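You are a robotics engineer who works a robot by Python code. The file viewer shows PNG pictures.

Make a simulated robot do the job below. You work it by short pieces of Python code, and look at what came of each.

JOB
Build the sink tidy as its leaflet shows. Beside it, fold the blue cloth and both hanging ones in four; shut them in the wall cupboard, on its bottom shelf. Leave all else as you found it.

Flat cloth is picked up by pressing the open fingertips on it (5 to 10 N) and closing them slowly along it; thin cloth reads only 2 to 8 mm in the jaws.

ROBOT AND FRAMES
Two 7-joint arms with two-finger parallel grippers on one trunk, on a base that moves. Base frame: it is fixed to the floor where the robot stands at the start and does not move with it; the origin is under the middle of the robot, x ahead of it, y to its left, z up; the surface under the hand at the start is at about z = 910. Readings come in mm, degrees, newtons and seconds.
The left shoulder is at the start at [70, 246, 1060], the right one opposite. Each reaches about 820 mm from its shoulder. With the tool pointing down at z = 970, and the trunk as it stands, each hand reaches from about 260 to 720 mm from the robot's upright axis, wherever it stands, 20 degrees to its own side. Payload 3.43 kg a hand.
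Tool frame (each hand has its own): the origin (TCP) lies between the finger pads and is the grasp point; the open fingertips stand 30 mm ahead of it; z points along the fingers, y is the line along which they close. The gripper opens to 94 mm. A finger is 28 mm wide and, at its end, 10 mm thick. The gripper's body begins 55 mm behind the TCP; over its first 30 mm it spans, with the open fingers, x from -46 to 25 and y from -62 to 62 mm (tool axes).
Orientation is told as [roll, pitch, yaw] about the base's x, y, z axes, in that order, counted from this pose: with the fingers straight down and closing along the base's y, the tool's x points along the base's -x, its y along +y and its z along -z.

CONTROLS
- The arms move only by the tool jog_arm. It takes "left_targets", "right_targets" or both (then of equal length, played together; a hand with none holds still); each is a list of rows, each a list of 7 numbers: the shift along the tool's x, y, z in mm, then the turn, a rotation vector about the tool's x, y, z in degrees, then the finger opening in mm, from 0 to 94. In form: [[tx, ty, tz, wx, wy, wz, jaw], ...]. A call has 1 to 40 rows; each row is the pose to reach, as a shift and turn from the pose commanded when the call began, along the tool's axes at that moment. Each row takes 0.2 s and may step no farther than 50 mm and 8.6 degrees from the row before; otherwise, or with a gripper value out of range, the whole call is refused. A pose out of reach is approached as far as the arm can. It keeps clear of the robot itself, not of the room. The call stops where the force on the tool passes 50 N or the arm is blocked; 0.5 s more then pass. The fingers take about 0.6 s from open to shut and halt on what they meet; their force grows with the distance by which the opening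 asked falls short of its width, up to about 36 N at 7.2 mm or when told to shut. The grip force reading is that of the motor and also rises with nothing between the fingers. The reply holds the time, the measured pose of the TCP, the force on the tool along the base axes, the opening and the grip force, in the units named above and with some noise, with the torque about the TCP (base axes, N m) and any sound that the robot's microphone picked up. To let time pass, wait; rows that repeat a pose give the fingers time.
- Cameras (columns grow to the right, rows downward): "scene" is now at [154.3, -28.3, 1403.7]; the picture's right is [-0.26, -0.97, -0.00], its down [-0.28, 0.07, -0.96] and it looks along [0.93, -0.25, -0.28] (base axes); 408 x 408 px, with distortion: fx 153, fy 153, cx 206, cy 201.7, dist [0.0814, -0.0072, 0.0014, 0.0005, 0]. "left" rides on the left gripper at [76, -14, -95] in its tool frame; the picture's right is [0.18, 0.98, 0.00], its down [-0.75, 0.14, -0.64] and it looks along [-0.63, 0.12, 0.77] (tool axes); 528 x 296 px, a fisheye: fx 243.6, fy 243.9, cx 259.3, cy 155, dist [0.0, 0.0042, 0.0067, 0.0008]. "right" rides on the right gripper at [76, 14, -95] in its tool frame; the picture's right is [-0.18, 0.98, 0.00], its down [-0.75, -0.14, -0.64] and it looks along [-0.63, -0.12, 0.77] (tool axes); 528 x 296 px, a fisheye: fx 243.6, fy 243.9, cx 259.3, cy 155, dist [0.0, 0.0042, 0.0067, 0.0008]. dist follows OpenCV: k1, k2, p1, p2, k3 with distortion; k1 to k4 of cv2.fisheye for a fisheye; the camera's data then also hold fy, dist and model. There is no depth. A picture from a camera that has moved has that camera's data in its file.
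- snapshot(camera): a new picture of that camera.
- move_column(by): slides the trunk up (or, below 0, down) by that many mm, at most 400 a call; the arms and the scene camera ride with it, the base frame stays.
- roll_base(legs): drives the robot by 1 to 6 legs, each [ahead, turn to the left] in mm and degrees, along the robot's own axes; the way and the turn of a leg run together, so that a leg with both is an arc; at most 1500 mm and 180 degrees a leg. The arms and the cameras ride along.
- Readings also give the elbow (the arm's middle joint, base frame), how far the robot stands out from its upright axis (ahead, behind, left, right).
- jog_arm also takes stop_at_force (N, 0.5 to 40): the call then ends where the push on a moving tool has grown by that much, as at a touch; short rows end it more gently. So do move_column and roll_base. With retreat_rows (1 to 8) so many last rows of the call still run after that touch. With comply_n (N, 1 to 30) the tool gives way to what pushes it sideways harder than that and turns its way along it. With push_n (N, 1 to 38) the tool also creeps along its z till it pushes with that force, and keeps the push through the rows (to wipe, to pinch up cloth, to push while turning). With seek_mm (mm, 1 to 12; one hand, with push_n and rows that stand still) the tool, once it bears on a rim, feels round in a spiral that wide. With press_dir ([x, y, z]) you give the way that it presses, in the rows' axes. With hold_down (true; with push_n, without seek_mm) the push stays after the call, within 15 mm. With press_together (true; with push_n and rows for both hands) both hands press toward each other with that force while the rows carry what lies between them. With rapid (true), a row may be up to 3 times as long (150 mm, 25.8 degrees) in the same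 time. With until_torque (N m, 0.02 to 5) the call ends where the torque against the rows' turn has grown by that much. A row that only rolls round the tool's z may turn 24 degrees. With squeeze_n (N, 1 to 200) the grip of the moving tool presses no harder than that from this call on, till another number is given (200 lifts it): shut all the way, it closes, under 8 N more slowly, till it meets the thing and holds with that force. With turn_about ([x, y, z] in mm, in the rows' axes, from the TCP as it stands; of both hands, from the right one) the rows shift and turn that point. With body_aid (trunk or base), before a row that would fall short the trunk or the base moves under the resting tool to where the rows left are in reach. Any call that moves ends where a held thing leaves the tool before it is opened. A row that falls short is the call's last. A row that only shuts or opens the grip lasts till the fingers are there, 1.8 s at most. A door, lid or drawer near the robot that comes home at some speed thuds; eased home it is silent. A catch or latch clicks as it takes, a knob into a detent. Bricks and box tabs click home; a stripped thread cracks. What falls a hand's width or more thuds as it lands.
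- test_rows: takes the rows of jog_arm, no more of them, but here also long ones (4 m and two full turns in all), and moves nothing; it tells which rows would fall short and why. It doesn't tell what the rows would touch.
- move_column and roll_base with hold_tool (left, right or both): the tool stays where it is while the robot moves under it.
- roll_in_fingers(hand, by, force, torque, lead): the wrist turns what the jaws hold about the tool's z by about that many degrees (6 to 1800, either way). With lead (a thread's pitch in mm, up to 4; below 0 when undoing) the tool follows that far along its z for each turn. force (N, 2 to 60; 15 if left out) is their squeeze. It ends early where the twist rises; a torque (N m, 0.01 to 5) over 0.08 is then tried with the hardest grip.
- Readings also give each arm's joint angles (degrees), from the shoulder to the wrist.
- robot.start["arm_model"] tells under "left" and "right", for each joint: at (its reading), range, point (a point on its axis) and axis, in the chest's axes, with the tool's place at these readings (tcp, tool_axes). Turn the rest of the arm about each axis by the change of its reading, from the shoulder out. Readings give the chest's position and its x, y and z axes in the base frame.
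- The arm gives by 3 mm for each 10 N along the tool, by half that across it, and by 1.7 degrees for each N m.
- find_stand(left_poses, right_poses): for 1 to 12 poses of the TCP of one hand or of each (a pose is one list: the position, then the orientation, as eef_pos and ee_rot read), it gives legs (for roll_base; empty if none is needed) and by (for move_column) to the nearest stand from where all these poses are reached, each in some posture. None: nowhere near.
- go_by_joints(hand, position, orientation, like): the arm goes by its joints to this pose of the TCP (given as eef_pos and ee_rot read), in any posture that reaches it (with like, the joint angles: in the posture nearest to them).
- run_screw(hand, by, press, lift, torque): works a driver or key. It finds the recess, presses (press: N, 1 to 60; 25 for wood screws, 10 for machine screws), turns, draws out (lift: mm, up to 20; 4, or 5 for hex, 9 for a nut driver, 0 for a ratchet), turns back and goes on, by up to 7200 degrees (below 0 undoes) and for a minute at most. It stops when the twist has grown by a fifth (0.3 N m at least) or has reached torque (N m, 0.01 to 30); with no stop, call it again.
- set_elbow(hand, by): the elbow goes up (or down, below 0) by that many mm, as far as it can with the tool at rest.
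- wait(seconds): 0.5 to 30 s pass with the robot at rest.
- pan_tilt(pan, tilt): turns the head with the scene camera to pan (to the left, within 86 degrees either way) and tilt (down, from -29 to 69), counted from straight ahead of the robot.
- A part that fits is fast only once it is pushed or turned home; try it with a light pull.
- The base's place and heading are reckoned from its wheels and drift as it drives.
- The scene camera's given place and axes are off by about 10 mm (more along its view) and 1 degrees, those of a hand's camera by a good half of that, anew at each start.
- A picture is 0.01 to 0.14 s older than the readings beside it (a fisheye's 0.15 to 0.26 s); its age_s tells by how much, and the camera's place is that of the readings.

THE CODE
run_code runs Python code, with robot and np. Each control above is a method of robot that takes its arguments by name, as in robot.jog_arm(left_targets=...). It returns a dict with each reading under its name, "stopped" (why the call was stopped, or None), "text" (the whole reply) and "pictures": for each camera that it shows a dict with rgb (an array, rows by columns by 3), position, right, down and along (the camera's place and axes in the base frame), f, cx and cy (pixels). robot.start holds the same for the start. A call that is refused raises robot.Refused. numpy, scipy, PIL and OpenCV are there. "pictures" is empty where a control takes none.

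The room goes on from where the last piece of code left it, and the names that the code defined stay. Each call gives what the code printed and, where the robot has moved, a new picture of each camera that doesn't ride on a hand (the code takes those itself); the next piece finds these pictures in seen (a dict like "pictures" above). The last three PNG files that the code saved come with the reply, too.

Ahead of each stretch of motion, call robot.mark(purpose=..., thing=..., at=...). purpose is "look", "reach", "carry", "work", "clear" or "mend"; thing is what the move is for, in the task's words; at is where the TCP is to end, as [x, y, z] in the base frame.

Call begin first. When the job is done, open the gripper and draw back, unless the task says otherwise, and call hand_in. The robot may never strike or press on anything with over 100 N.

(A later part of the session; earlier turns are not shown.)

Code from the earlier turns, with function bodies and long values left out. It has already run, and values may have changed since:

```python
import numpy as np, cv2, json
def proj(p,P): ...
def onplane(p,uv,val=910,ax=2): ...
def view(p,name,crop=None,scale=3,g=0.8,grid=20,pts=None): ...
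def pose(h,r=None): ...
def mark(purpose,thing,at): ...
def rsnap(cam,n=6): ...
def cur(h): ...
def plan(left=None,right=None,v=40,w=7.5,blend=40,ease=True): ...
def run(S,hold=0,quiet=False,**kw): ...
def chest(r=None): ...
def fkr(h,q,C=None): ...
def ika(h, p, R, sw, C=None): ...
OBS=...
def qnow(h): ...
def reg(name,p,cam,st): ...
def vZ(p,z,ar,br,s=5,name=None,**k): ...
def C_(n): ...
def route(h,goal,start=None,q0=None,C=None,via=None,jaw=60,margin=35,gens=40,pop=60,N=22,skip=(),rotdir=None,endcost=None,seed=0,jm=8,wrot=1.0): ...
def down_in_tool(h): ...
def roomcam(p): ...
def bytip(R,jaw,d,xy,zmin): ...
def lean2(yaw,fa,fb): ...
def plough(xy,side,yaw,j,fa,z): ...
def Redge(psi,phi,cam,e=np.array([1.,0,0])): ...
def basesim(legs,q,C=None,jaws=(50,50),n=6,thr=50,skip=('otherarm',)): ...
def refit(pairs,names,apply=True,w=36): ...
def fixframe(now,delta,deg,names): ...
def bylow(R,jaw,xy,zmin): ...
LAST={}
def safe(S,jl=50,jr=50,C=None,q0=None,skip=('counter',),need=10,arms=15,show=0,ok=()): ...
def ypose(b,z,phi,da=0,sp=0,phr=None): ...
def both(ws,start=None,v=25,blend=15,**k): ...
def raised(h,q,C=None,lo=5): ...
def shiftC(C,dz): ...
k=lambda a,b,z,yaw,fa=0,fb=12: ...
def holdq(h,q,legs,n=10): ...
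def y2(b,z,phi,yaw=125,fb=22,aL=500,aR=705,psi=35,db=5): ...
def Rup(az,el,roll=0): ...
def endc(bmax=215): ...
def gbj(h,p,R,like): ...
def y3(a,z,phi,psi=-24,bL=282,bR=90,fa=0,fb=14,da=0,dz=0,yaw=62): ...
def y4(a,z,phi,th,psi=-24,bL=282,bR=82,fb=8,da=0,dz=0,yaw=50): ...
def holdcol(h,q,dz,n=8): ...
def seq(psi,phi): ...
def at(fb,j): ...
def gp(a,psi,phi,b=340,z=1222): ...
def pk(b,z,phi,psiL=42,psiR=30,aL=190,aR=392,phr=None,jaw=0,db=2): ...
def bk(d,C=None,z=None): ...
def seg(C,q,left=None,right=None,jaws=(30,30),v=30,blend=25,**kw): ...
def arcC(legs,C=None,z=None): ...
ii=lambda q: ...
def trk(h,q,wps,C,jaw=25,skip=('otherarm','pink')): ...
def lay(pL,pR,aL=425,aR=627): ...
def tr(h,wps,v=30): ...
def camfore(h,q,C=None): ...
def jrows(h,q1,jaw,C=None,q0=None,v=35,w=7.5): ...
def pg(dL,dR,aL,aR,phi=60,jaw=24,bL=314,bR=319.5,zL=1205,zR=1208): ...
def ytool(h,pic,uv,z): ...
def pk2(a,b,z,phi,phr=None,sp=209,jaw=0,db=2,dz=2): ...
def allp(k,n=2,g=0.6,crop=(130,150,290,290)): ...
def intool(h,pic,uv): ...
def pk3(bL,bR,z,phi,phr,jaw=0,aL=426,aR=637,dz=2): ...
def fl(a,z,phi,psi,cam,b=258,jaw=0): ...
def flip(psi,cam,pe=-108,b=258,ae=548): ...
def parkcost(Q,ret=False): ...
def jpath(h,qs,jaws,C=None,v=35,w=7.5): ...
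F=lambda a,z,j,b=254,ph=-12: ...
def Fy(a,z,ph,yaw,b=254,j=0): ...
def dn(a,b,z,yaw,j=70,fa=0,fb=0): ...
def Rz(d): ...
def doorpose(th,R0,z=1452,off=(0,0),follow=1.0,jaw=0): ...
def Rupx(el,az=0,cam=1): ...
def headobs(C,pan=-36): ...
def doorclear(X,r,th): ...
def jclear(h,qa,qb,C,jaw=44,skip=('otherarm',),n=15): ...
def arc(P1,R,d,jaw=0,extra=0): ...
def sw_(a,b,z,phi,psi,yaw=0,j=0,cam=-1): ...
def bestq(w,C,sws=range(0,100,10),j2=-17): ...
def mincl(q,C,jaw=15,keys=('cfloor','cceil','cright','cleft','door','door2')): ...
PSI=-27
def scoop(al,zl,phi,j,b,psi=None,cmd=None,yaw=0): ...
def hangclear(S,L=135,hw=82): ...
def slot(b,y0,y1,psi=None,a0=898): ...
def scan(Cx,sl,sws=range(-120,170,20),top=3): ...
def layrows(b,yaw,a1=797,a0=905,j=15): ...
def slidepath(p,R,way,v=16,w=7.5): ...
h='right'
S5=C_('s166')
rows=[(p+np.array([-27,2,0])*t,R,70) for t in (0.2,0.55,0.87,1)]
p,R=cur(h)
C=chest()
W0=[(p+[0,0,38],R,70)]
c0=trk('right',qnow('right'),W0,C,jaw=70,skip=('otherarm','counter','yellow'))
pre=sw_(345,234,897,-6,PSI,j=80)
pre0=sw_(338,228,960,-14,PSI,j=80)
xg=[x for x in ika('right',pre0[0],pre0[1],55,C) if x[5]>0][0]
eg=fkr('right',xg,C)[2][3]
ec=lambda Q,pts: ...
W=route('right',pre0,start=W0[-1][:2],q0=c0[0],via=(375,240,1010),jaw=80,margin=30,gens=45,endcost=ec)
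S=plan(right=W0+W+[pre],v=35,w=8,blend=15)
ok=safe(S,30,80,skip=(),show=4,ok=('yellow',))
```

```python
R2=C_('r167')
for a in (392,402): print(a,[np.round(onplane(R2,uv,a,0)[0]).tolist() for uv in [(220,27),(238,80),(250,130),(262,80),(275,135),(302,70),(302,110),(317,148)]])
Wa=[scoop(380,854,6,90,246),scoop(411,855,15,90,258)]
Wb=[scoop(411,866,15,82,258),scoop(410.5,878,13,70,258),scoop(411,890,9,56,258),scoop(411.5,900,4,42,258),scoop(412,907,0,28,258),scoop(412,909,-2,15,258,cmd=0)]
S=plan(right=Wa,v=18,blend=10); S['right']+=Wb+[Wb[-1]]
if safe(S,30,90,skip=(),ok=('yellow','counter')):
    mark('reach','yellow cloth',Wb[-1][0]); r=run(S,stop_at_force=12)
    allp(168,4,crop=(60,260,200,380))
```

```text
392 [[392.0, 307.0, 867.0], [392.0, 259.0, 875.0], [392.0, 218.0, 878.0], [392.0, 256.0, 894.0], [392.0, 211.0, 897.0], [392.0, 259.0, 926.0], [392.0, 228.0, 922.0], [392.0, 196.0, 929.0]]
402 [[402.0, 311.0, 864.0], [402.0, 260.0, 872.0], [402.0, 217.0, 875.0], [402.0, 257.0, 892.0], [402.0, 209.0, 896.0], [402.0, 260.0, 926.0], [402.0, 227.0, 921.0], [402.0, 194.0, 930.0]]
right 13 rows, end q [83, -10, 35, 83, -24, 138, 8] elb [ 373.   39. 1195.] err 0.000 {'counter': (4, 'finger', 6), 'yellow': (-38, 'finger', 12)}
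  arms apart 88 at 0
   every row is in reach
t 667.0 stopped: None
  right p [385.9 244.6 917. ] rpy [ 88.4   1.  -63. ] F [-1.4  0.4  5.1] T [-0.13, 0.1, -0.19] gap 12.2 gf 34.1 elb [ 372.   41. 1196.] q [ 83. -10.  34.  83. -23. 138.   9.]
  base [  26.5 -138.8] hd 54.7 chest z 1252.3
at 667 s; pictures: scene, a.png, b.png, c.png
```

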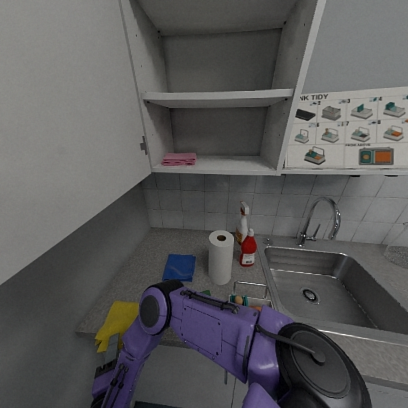

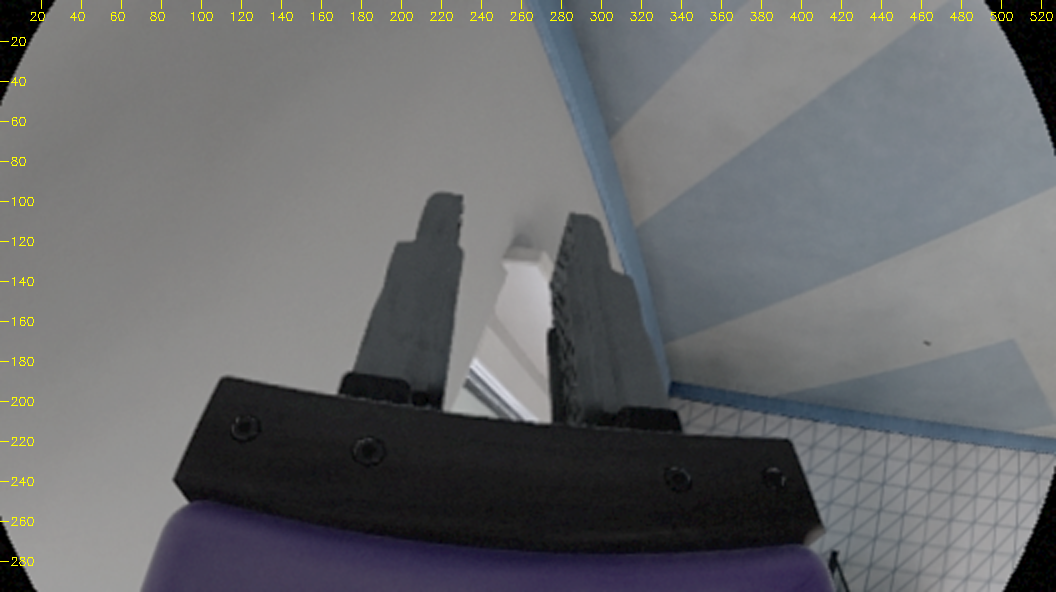

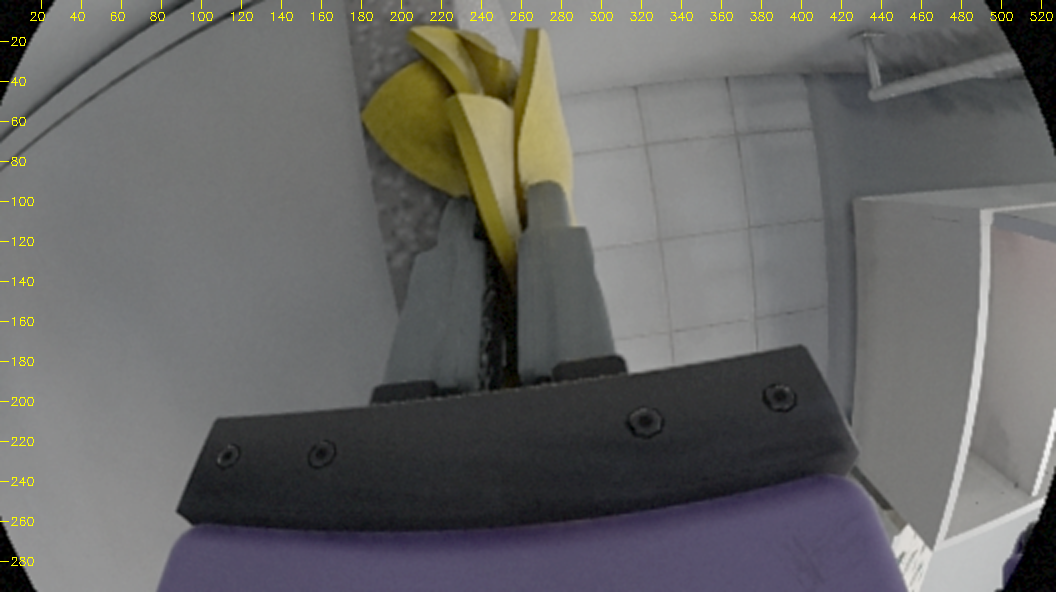

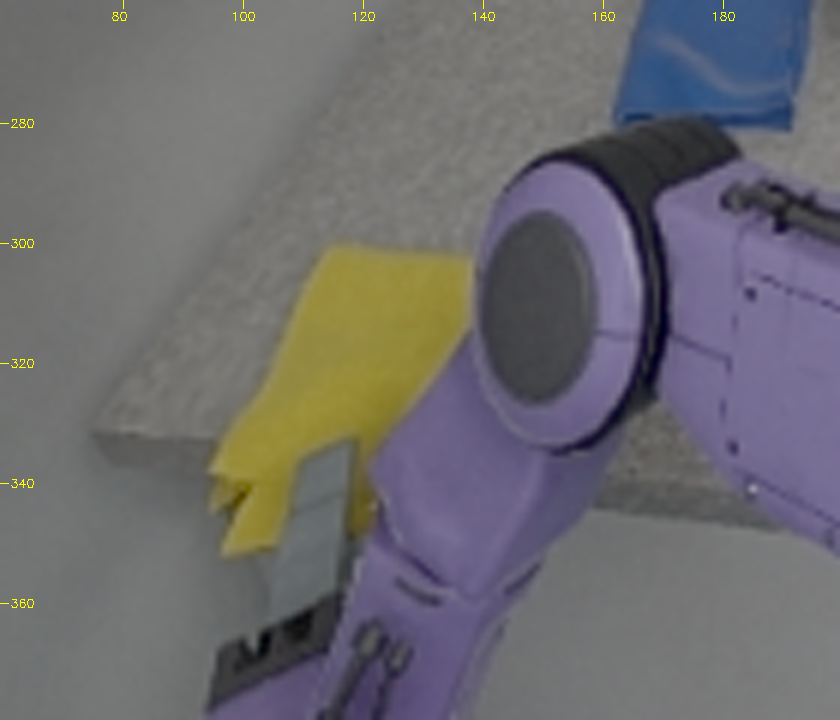

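```python
reg('r168b',rsnap('right',12),'right',168)
view(C_('r168b'),'a.png',crop=(175,30,300,170),scale=7,g=0.45); view(C_('r162'),'b.png',crop=(175,30,300,170),scale=7,g=0.45)
```

```text
at 667 s; pictures: a.png, b.png
```

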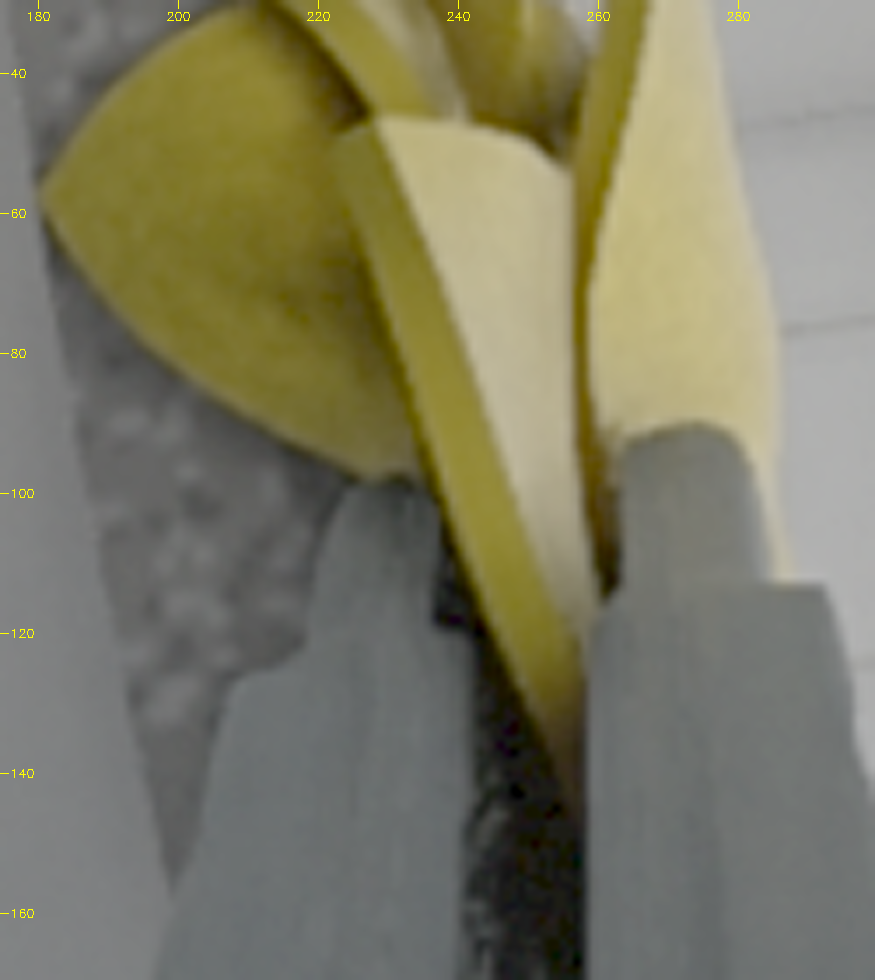

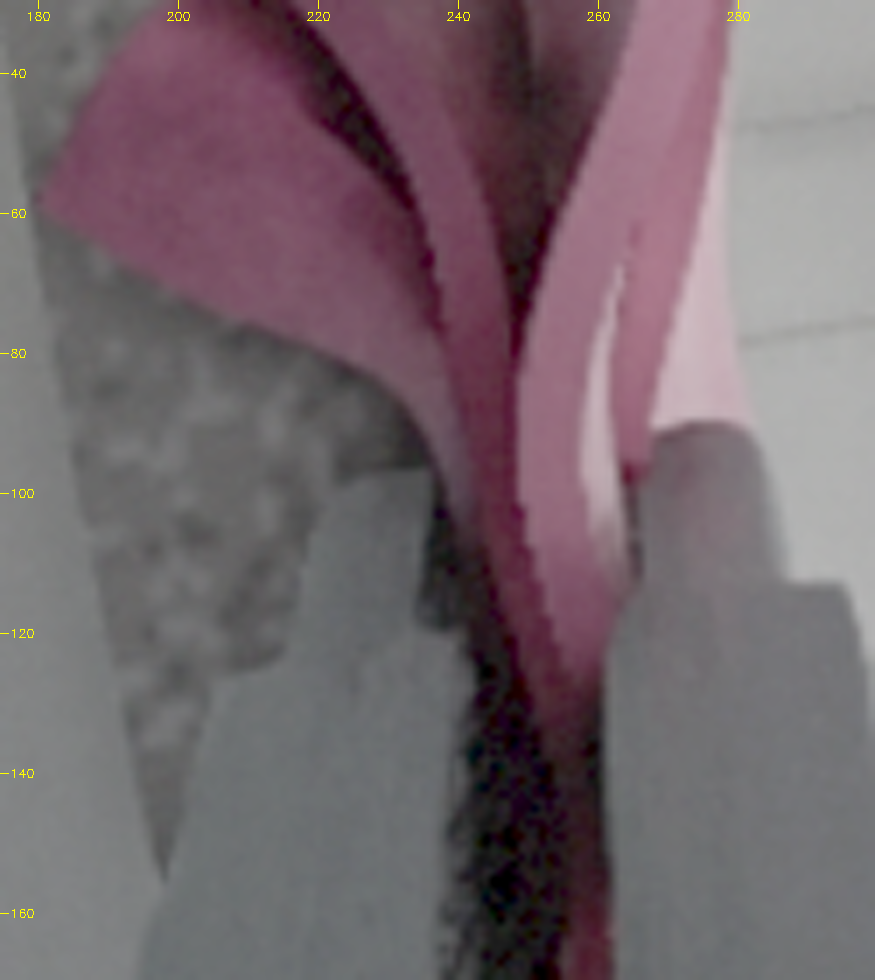

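```python
C=chest(); P2=-14
down=[scoop(408,900,0,44,258),scoop(404,872,4,76,258,psi=-22),scoop(403,853,8,90,256,psi=-17),scoop(418,853,10,90,256,psi=P2)]
upw=[scoop(416,864,10,84,256,psi=P2),scoop(415.5,877,10,72,256,psi=P2),scoop(415.5,889,7,58,256,psi=P2),scoop(415.5,899,3,44,256,psi=P2),scoop(415.5,907,0,28,256,psi=P2),scoop(415.5,909,-2,15,256,psi=P2,cmd=0)]
S=plan(right=down,v=16,blend=6); S['right']+=upw+[upw[-1]]
ok=safe(S,30,90,skip=(),ok=('yellow','counter'),show=2)
lift=[sw_(418,256,960,-3,P2),sw_(432,248,1072,-8,P2)]
c=trk('right',LAST['right'],lift,C,jaw=15,skip=('otherarm','counter','yellow')); print(ii(c[0]),c[1])
R2=C_('r168b'); print('face',[np.round(onplane(R2,uv,868)[0]).tolist() for uv in [(176,20),(184,80),(195,140)]],[np.round(onplane(R2,uv,421,0)[0]).tolist() for uv in [(176,20),(184,80),(195,140)]])
```

```text
1 [380. 245. 919.] [83, -13, 32, 80, -22, 141, 7] elb [ 357.   45. 1194.]
    3 [370. 247. 896.] [73, -22, 25, 61, -19, 146, -1] elb [ 309.   44. 1149.]
    5 [382. 249. 892.] [69, -23, 23, 53, -18, 146, -3] elb [ 302.   38. 1135.]
    7 [381. 249. 907.] [73, -23, 24, 58, -18, 149, -4] elb [ 306.   45. 1152.]
    9 [385. 249. 919.] [79, -18, 32, 68, -17, 146, -1] elb [ 333.   48. 1177.]
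    11 [387. 249. 918.] [80, -14, 37, 71, -17, 143, 1] elb [ 350.   44. 1181.]
right 13 rows, end q [80, -14, 37, 71, -17, 143, 1] elb [ 350.   44. 1181.] err 0.000 {'counter': (0, 'finger', 5), 'yellow': (-40, 'finger', 0)}
  arms apart 131 at 11
   every row is in reach
[107, -1, 49, 100, -10, 146, -5] err 0.000 mg (9, 2) eb 47 
face [[426.0, 334.0, 868.0], [424.0, 288.0, 868.0], [424.0, 246.0, 868.0]] [[421.0, 332.0, 870.0], [421.0, 288.0, 869.0], [421.0, 246.0, 869.0]]
at 667 s; pictures: scene
```

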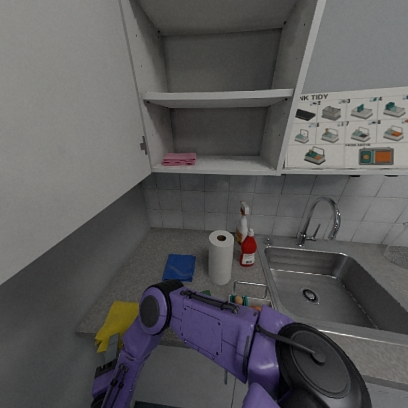

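```python
import inspect
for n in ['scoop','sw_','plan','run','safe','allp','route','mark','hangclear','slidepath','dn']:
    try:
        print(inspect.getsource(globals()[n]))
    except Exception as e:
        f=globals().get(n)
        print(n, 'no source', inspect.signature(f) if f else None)
print(type(S), {k:len(v) for k,v in S.items()} if isinstance(S,dict) else len(S))
print(cur('right'))
```

```text
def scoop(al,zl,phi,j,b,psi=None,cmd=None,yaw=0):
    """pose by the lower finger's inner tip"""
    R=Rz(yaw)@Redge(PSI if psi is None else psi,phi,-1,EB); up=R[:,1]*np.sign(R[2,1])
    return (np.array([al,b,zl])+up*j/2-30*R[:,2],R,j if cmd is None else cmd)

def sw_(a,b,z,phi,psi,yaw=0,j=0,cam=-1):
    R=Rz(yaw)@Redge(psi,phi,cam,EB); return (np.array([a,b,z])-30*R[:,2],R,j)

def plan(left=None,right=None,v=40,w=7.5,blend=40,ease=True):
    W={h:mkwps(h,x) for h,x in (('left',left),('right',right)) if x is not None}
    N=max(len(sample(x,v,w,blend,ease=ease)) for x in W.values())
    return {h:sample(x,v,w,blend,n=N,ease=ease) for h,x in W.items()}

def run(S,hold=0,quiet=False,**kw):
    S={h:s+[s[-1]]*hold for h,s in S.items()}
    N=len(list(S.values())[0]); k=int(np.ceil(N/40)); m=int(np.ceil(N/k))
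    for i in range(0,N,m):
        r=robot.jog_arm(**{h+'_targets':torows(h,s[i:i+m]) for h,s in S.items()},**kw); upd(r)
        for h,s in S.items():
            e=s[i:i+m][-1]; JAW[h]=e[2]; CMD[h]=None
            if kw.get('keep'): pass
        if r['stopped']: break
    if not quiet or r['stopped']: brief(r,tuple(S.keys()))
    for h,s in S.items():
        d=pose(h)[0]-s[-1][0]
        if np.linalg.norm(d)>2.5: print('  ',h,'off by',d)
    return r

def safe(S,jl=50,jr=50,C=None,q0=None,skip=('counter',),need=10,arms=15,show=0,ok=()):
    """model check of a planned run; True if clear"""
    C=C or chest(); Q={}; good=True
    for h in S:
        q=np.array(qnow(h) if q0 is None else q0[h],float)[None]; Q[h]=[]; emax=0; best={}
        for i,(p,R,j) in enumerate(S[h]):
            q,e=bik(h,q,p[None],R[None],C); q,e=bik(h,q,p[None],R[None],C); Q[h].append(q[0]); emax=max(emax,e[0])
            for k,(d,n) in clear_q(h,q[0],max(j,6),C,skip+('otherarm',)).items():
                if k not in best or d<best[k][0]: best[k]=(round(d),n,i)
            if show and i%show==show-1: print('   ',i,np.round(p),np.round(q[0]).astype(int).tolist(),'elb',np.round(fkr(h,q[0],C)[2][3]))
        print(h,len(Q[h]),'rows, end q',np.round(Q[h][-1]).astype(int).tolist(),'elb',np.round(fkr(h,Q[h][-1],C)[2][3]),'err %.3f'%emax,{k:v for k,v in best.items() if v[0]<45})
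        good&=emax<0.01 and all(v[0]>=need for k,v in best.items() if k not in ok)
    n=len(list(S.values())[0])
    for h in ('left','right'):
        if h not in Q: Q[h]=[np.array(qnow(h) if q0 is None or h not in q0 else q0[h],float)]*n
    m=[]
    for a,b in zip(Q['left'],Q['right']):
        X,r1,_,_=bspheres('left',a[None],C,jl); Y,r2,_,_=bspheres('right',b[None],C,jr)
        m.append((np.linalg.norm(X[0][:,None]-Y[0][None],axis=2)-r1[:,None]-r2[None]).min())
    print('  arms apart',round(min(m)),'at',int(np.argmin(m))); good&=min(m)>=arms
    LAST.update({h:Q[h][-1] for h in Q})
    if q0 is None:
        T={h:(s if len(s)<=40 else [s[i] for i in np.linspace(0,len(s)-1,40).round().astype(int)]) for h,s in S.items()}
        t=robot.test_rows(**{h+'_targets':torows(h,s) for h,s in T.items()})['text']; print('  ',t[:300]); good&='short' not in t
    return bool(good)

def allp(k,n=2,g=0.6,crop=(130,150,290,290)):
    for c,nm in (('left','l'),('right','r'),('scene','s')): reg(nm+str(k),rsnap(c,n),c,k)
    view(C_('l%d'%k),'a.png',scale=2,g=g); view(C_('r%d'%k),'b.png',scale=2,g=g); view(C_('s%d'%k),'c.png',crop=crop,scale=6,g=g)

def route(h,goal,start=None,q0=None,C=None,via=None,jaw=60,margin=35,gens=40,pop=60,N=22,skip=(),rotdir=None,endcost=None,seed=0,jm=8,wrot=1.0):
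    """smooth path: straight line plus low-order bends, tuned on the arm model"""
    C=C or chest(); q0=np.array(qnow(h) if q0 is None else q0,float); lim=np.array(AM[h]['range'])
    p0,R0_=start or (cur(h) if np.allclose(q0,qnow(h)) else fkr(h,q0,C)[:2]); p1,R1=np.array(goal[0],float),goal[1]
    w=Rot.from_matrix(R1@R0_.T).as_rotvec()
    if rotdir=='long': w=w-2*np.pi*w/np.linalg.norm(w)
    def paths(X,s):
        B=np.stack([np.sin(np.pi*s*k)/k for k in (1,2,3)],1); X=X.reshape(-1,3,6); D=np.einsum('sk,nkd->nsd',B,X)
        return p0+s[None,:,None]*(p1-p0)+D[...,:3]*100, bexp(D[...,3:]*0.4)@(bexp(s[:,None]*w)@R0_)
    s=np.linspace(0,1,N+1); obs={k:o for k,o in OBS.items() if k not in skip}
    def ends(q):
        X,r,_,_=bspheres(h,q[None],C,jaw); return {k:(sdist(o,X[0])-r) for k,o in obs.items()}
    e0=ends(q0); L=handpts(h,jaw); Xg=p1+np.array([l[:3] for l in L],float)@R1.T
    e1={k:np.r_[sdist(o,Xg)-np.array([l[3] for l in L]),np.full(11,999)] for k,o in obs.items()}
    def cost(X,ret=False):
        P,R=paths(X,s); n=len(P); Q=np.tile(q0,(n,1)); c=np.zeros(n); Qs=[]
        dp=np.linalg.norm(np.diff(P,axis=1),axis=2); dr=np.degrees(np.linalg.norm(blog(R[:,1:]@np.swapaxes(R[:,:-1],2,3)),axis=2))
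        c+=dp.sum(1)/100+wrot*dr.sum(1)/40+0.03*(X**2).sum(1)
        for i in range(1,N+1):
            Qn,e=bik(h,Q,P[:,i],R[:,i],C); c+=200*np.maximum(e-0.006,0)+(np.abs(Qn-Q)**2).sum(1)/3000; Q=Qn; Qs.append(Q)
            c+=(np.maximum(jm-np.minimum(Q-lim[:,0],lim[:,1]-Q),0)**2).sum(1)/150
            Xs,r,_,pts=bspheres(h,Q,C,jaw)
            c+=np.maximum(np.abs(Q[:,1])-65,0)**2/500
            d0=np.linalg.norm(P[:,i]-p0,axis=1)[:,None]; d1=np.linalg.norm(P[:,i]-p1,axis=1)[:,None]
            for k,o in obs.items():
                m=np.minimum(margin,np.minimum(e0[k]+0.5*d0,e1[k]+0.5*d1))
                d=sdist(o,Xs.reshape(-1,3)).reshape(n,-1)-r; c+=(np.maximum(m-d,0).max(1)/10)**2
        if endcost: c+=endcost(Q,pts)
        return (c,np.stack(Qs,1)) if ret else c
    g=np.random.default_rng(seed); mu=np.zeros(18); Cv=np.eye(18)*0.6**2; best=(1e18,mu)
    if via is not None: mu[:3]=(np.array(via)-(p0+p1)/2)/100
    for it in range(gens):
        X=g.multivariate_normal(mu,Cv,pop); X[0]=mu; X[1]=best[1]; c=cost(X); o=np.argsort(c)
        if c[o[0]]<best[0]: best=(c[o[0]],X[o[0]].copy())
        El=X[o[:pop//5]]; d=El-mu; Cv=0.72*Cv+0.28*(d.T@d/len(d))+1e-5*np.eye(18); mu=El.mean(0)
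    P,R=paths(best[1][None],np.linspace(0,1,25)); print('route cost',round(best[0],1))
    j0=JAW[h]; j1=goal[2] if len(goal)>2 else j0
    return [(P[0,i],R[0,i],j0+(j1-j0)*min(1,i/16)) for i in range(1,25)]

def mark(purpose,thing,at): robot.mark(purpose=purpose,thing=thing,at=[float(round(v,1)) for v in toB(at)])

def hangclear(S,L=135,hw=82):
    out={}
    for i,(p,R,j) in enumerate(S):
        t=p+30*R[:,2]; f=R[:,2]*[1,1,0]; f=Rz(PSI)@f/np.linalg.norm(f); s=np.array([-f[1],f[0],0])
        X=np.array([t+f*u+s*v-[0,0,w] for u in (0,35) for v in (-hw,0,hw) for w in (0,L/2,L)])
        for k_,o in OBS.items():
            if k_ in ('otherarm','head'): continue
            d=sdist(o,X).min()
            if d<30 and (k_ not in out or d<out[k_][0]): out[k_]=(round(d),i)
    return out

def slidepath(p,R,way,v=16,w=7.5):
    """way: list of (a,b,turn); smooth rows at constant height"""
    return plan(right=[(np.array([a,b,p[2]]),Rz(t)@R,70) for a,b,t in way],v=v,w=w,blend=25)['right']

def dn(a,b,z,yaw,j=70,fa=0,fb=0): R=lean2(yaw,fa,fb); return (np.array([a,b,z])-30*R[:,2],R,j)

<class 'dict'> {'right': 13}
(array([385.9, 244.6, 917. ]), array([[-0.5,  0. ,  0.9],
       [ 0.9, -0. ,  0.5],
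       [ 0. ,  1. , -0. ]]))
at 667 s; pictures: none, as the robot has not moved
```

```python
for p,R,j in S['right']: print(np.round(p),round(j),np.round(p+30*R[:,2]))
print(safe(S,ok=('yellow',),skip=()))
allp(169)
print(robot.start.keys() if hasattr(robot.start,'keys') else '')
```

```text
[384. 244. 919.] 18 [411. 258. 919.]
[380. 245. 919.] 50 [407. 258. 919.]
[374. 247. 908.] 75 [401. 258. 910.]
[370. 247. 896.] 88 [398. 256. 899.]
[378. 248. 893.] 90 [406. 256. 897.]
[382. 249. 892.] 90 [410. 256. 897.]
[380. 249. 900.] 84 [409. 256. 905.]
[381. 249. 907.] 72 [409. 256. 912.]
[383. 249. 914.] 58 [412. 256. 918.]
[385. 249. 919.] 44 [414. 256. 921.]
[386. 249. 921.] 28 [416. 256. 921.]
[387. 249. 918.] 0 [416. 256. 916.]
[387. 249. 918.] 0 [416. 256. 916.]
right 13 rows, end q [80, -14, 37, 71, -17, 143, 1] elb [ 350.   44. 1181.] err 0.000 {'counter': (0, 'finger', 5), 'yellow': (-40, 'finger', 0)}
  arms apart 131 at 11
   every row is in reach
False
dict_keys(['stopped', 'text', 'clock', 'left_eef_pos', 'left_ee_rot', 'left_ft_force', 'left_wrist_torque', 'left_finger_gap', 'left_finger_force', 'left_joint angles', 'left_elbow', 'right_eef_pos', 'right_ee_rot', 'right_ft_force', 'right_wrist_torque', 'right_finger_gap', 'right_finger_force', 'right_joint angles', 'right_elbow', 'trunk travel left (down, up)', 'robot x, y, heading', 'stands out', 'chest position', 'chest axes', 'head pan, tilt', 'pictures', 'arm_model'])
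at 667 s; pictures: scene, a.png, b.png, c.png
```

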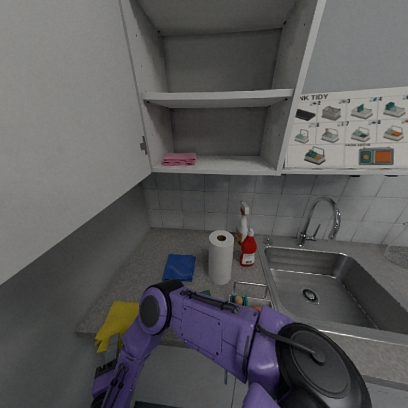

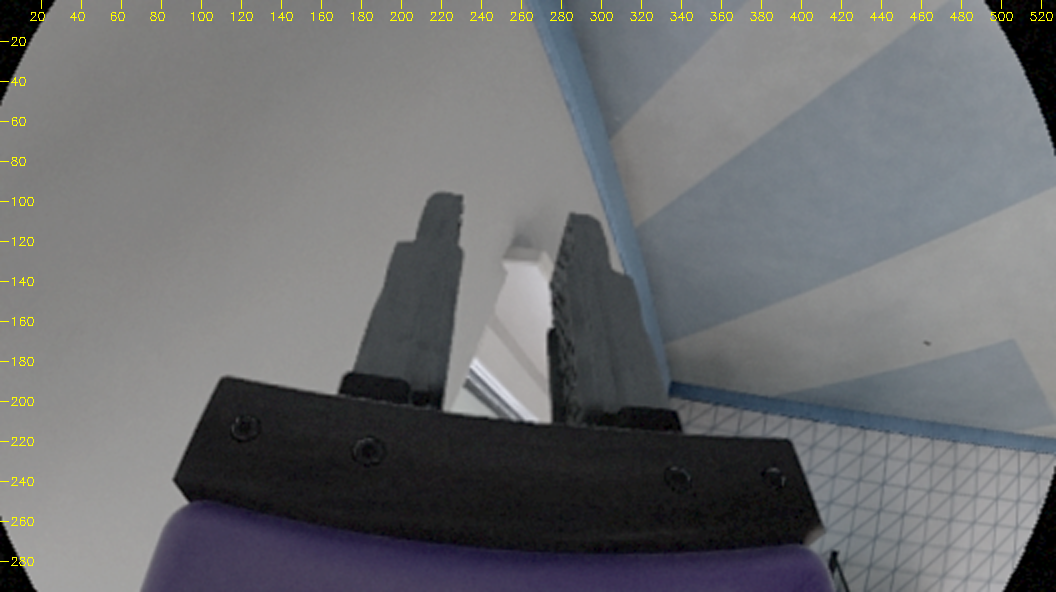

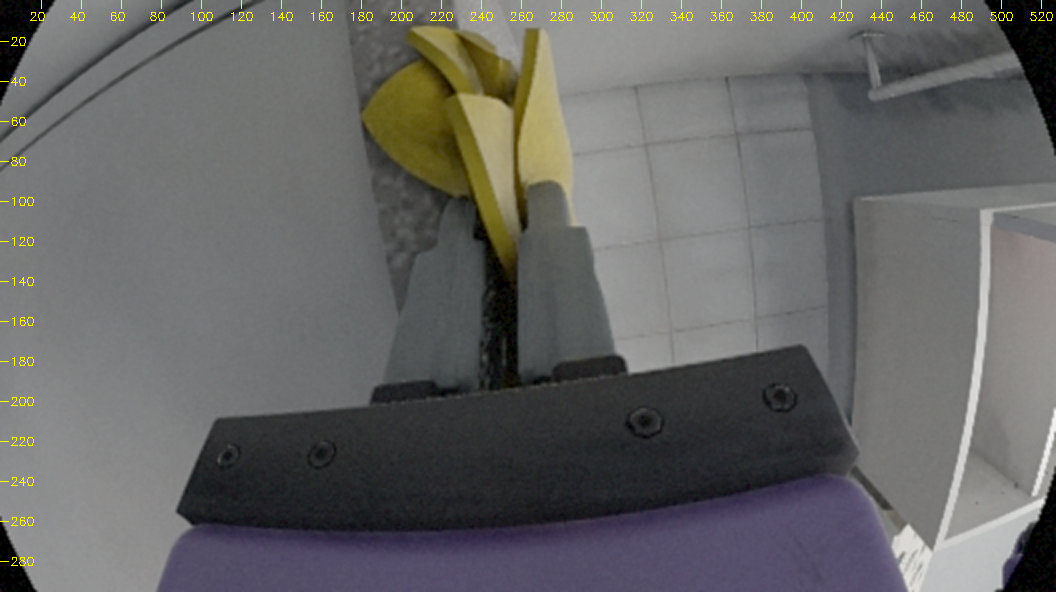

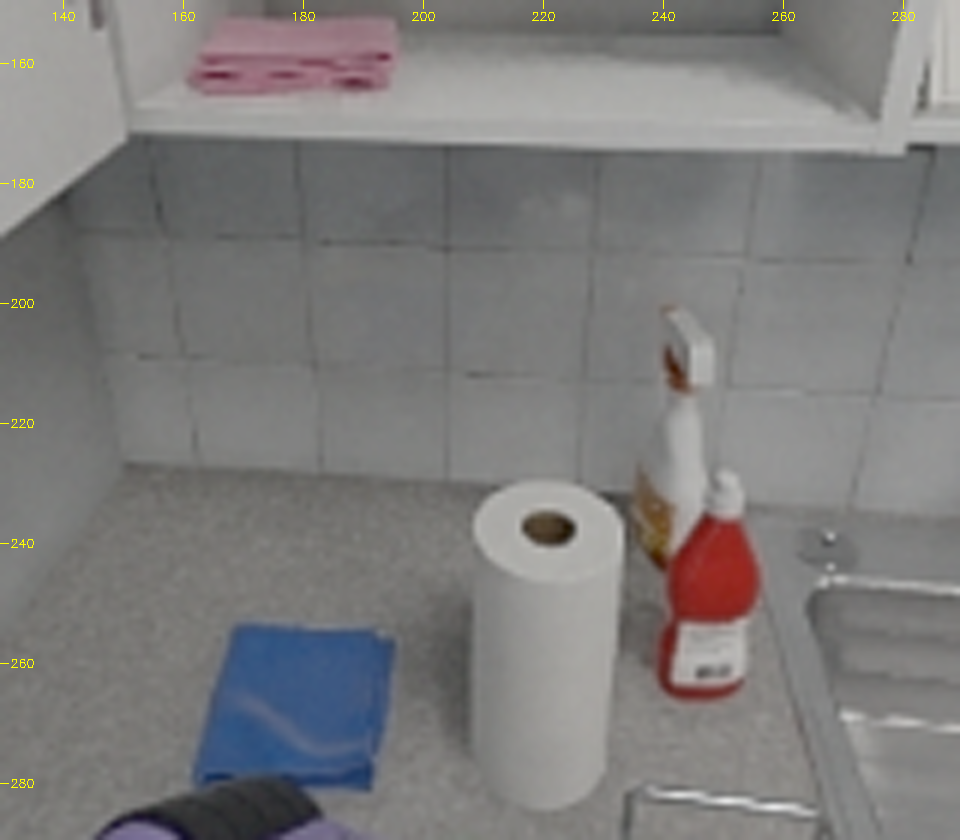

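```python
mark('mend','yellow cloth',S['right'][-1][0])
r=run(S,stop_at_force=12)
print(r['right_finger_gap'],r['right_finger_force'],r['right_ft_force'])
allp(170,crop=(70,250,230,408))
```

```text
t 671.5 stopped: None
  right p [386.2 248.5 917.2] rpy [ 88.1   0.5 -76. ] F [-0.3  0.8  5.8] T [-0.02, 0.2, -0.18] gap 11.9 gf 35.6 elb [ 353.   42. 1176.] q [ 79. -13.  38.  71. -21. 145.  -1.]
  base [  26.5 -138.8] hd 54.7 chest z 1251.9
11.9 35.6 [-0.1, 0.8, 5.8]
at 672 s; pictures: scene, a.png, b.png, c.png
```

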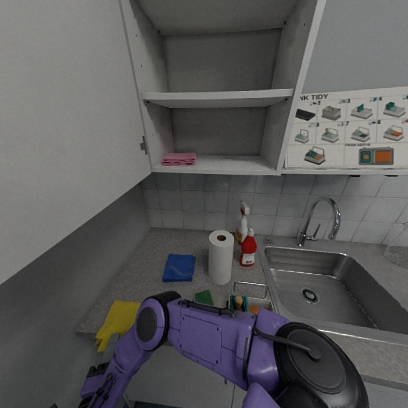

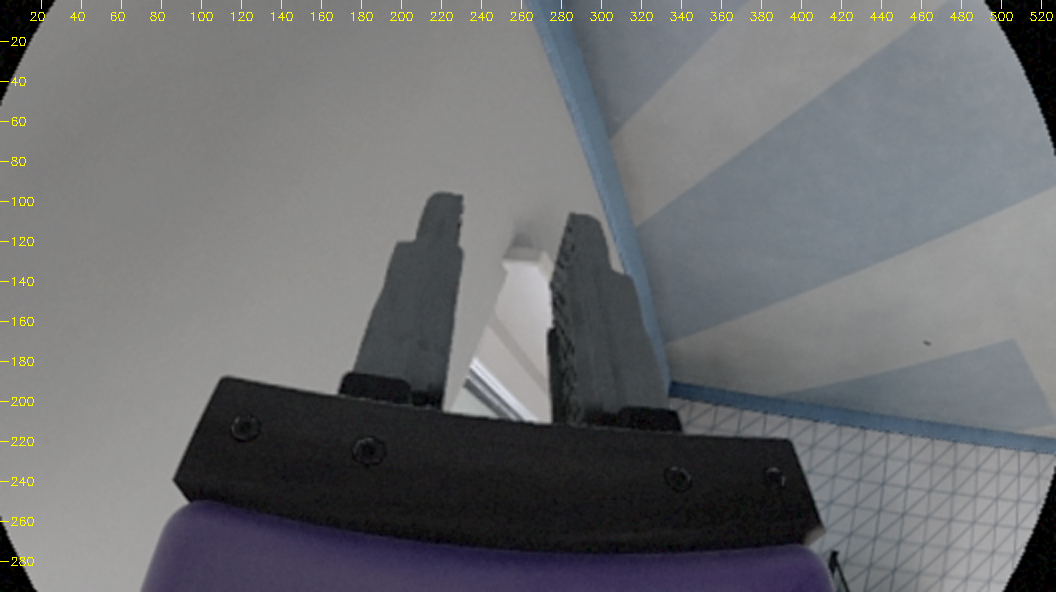

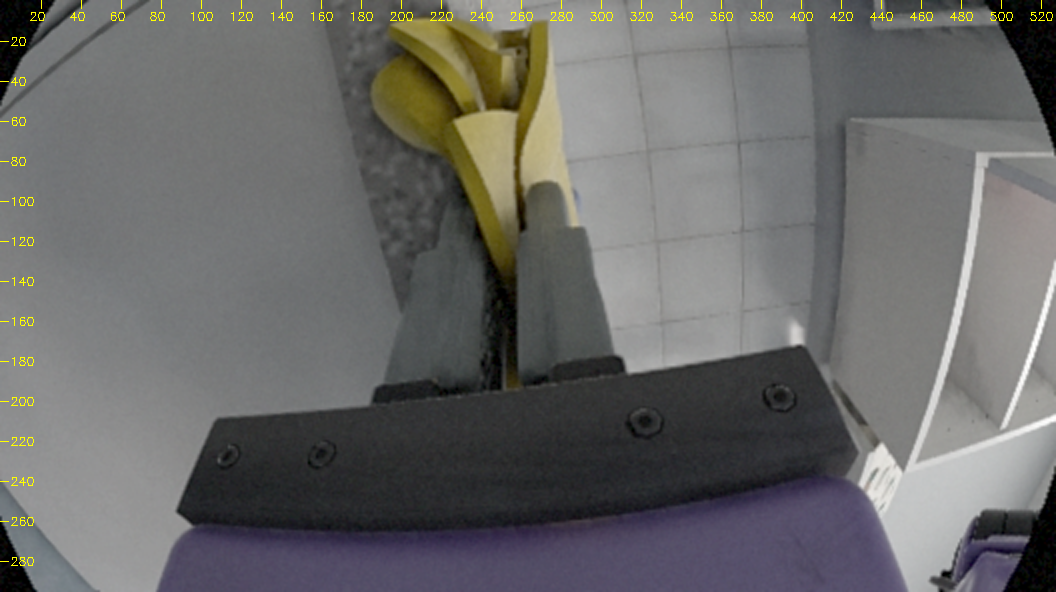

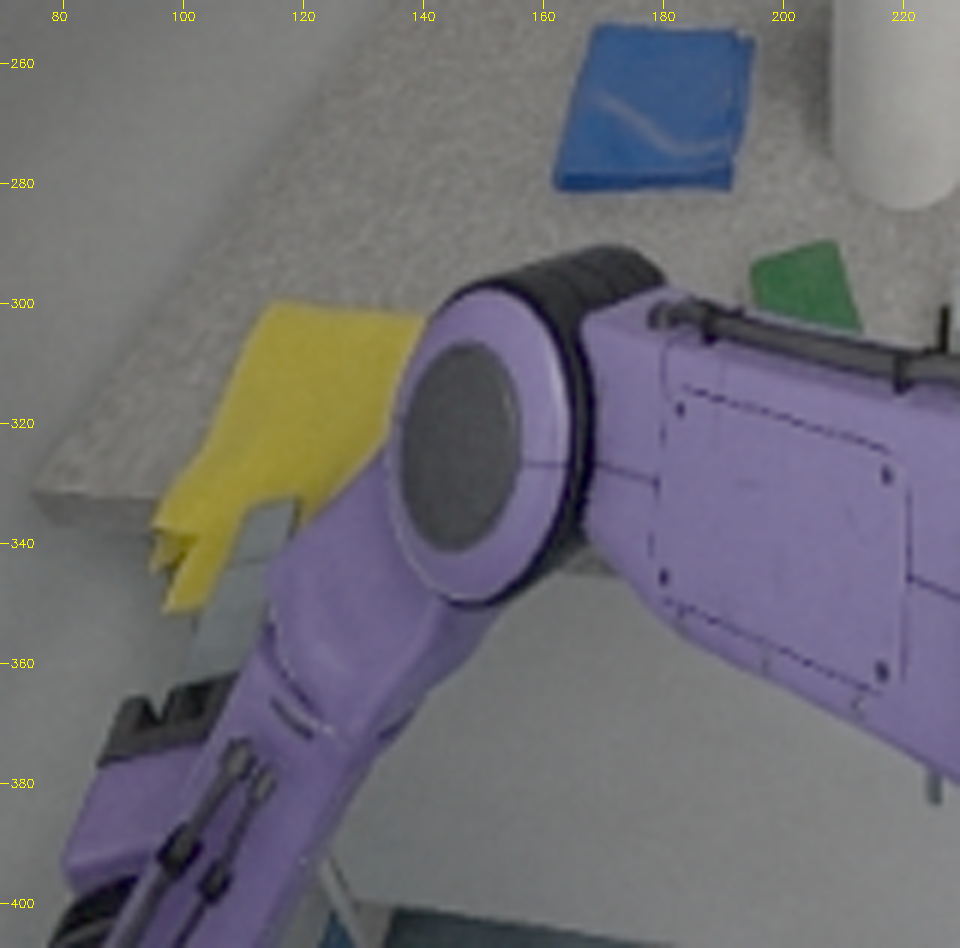

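```python
reg('r170b',rsnap('right',6),'right',170)
view(C_('r170b'),'a.png',crop=(170,0,310,130),scale=7,g=0.5)
view(C_('r169'),'b.png',crop=(170,0,310,130),scale=7,g=0.5)
```

```text
at 672 s; pictures: a.png, b.png
```

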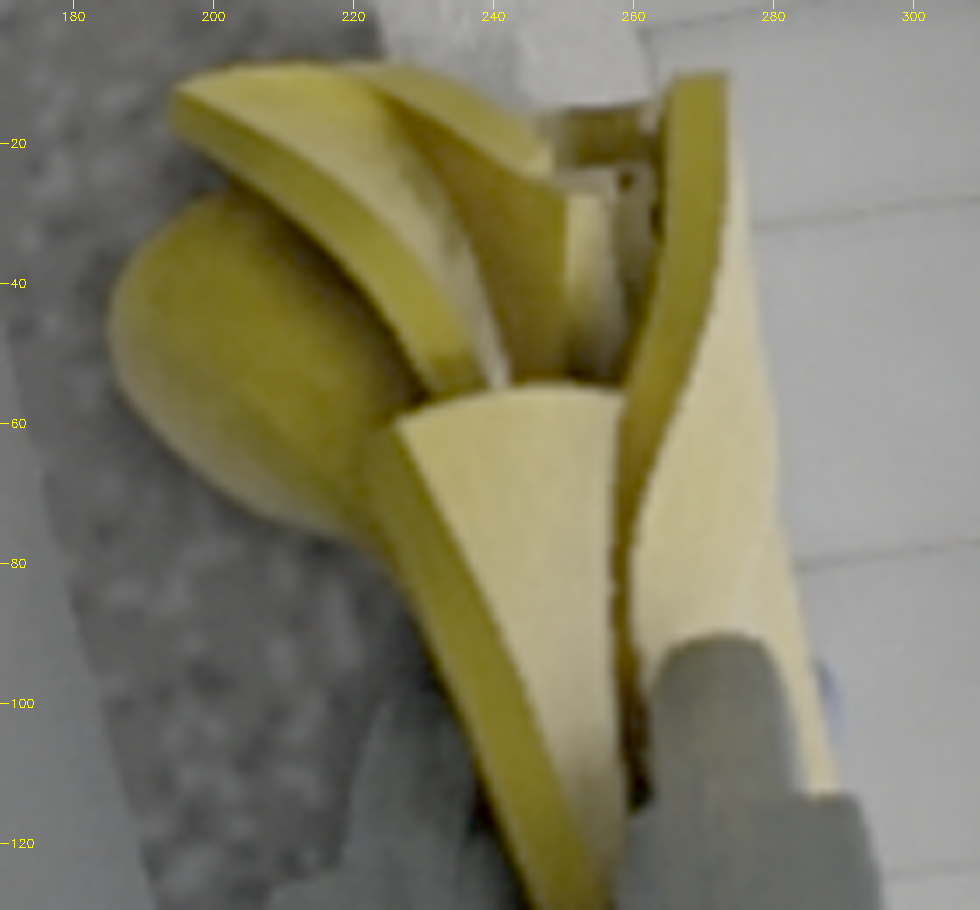

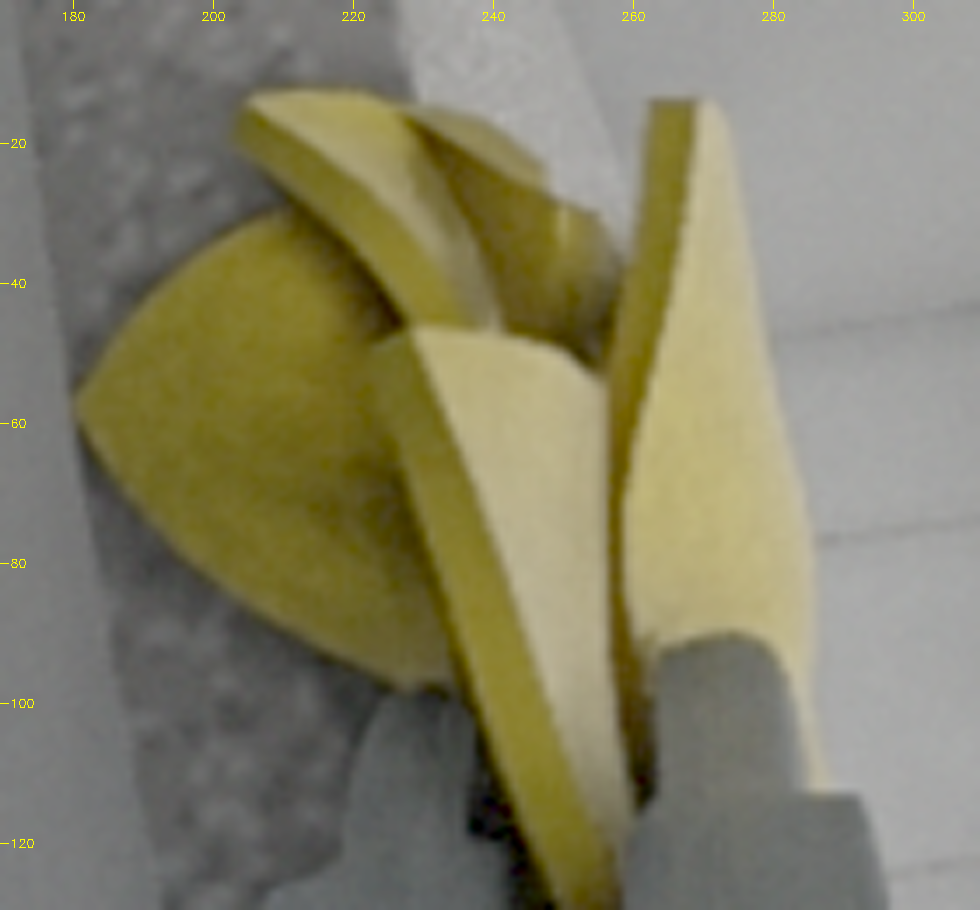

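```python
c=C_('r170b'); p,R=pose('right')[:2]
print(c['position'])
for a in (419,412,405,398):
    print(a,np.round(onplane(c,[(186,48),(200,68),(215,75),(223,77),(228,98)],a,0)).tolist())
# finger corners
for sy in (-1,1):
    for sx in (-14,14):
        X=p+R@np.array([sx,sy*7.5,30]); print(sy,sx,np.round(X),np.round(proj(c,X)))
print('L3 edge',[np.round(onplane(c,[(226,60),(240,100),(252,130)],z,2)).tolist() for z in (905,912,918)])
c2=C_('r169')
for a in (419,412):
    print('old',a,np.round(onplane(c2,[(181,58),(200,83),(215,93),(228,98)],a,0)).tolist())
```

```text
[275.  293.  934.2]
419 [[419.0, 302.0, 880.0], [419.0, 288.0, 886.0], [419.0, 281.0, 894.0], [419.0, 279.0, 899.0], [419.0, 266.0, 899.0]]
412 [[412.0, 302.0, 883.0], [412.0, 288.0, 888.0], [412.0, 282.0, 896.0], [412.0, 280.0, 900.0], [412.0, 267.0, 901.0]]
405 [[405.0, 301.0, 885.0], [405.0, 288.0, 891.0], [405.0, 283.0, 898.0], [405.0, 281.0, 902.0], [405.0, 268.0, 902.0]]
398 [[398.0, 301.0, 888.0], [398.0, 288.0, 893.0], [398.0, 283.0, 900.0], [398.0, 281.0, 904.0], [398.0, 270.0, 904.0]]
-1 -14 [418. 242. 909.] [[251. 132.]]
-1 14 [412. 269. 909.] [[241.  92.]]
1 -14 [419. 242. 924.] [[274. 128.]]
1 14 [412. 269. 924.] [[267.  88.]]
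L3 edge [[[409.0, 289.0, 905.0], [424.0, 262.0, 905.0], [445.0, 234.0, 905.0]], [[377.0, 290.0, 912.0], [388.0, 270.0, 912.0], [405.0, 248.0, 912.0]], [[349.0, 291.0, 918.0], [358.0, 276.0, 918.0], [370.0, 260.0, 918.0]]]
old 419 [[419.0, 303.0, 871.0], [419.0, 283.0, 881.0], [419.0, 274.0, 890.0], [419.0, 269.0, 898.0]]
old 412 [[412.0, 301.0, 874.0], [412.0, 282.0, 884.0], [412.0, 274.0, 892.0], [412.0, 269.0, 899.0]]
at 672 s; pictures: none, as the robot has not moved
```

```python
PSI=-14
OBS.pop('yellow',None); OBS.pop('otherarm',None)
C=chest(); bY=-44
def layY(b,psi=-14,dx=0):
    return [sw_(790,b,1562,5,psi),sw_(905+dx,b,1544,2,psi),scoop(895+dx,1514,-6,12,b,psi=psi,cmd=0),scoop(848+dx,1486,-26,12,b,psi=psi,cmd=0),scoop(806+dx,1458,-46,12,b,psi=psi,cmd=0)]
def relY(b,psi=-14,dx=0):
    return [scoop(814+dx,1456,-47,22,b,psi=psi),scoop(814+dx,1456,-48,44,b,psi=psi),scoop(746+dx,1457,-48,44,b,psi=psi),scoop(672,1490,-40,44,b,psi=psi)]
ent=sw_(655,bY,1580,8,-14)
for sw in range(-40,170,15):
    for q in ika('right',ent[0],ent[1],sw,C):
        q2,t=trk('right',q,layY(bY)+relY(bY),C,jaw=15,skip=('otherarm',))
        print(sw,ii(q),np.round(fkr('right',q,C)[2][3]),'->',ii(q2),t)
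```

```text
95 [0, 107, -128, 119, 6, 106, -67] [ 498. -367. 1358.] -> [0, 122, -134, 90, 45, 120, -73] err 0.000 mg (13, 3) eb -285 {'cfloor': (11, 'finger'), 'cceil': (-1, 'wrist')}
110 [128, 76, 109, 119, -8, 115, -82] [ 531. -325. 1320.] -> [144, 65, 94, 90, 7, 147, -96] err 0.000 mg (16, 6) eb -253 {'cfloor': (11, 'finger'), 'cceil': (-1, 'wrist')}
110 [-52, 104, -71, 119, -8, 115, -82] [ 531. -325. 1320.] -> [-36, 115, -86, 90, 7, 147, -96] err 0.000 mg (0, 1) eb -253 {'cfloor': (11, 'finger'), 'cceil': (-1, 'wrist')}
at 672 s; pictures: none, as the robot has not moved
```

```python
def layY(b,psi=-14,a1=800,ph=-42):
    return [sw_(790,b,1560,5,psi),sw_(a1+98,b,1542,2,psi),scoop(a1+88,1512,-6,12,b,psi=psi,cmd=0),scoop(a1+42,1485,-25,12,b,psi=psi,cmd=0),scoop(a1,1458,ph,12,b,psi=psi,cmd=0)]
def relY(b,psi=-14,a1=800,ph=-42):
    return [scoop(a1+8,1456,ph-1,22,b,psi=psi),scoop(a1+8,1456,ph-2,44,b,psi=psi),scoop(a1-58,1457,ph-2,44,b,psi=psi),scoop(672,1490,-38,44,b,psi=psi)]
q=[x for x in ika('right',ent[0],ent[1],108,C) if x[0]>60][0]; print(ii(q))
for a1,ph in ((800,-42),(800,-46),(806,-42),(800,-40)):
    q2,t=trk('right',q,layY(bY,a1=a1,ph=ph)+relY(bY,a1=a1,ph=ph),C,jaw=15,skip=('otherarm',)); print(a1,ph,t)
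q2,t=trk('right',q,[sw_(790,100,1568,5,-27),sw_(912,100,1552,2,-27),scoop(901,1521,-6,11,100,psi=-27,cmd=0),scoop(846,1488,-26,11,100,psi=-27,cmd=0),scoop(798,1458,-46,11,100,psi=-27,cmd=0),scoop(806,1456,-48,44,100,psi=-27)],C,jaw=15,skip=('otherarm','pinkS')); print('pink-like',t)
lift=[sw_(418,256,960,-3,-14),sw_(432,248,1062,-8,-14)]
S1=plan(right=lift,v=30); print(safe(S1,skip=()))
```

```text
[135, 76, 101, 119, -7, 114, -79]
800 -42 err 0.000 mg (21, 6) eb -276 {'cfloor': (13, 'finger'), 'cceil': (21, 'wrist')}
800 -46 err 0.000 mg (21, 6) eb -262 {'cfloor': (11, 'finger'), 'cceil': (3, 'wrist')}
806 -42 err 0.000 mg (21, 6) eb -271 {'cfloor': (9, 'finger'), 'cceil': (16, 'wrist')}
800 -40 err 0.000 mg (20, 6) eb -280 {'cfloor': (12, 'finger')}
pink-like err 0.000 mg (26, 4) eb -179 {'cfloor': (10, 'finger'), 'cceil': (-2, 'wrist')}
right 7 rows, end q [105, -1, 50, 99, -14, 148, -7] elb [ 410.   21. 1308.] err 0.000 {'counter': (11, 'finger', 0)}
  arms apart 112 at 3
   every row is in reach
True
at 672 s; pictures: scene
```

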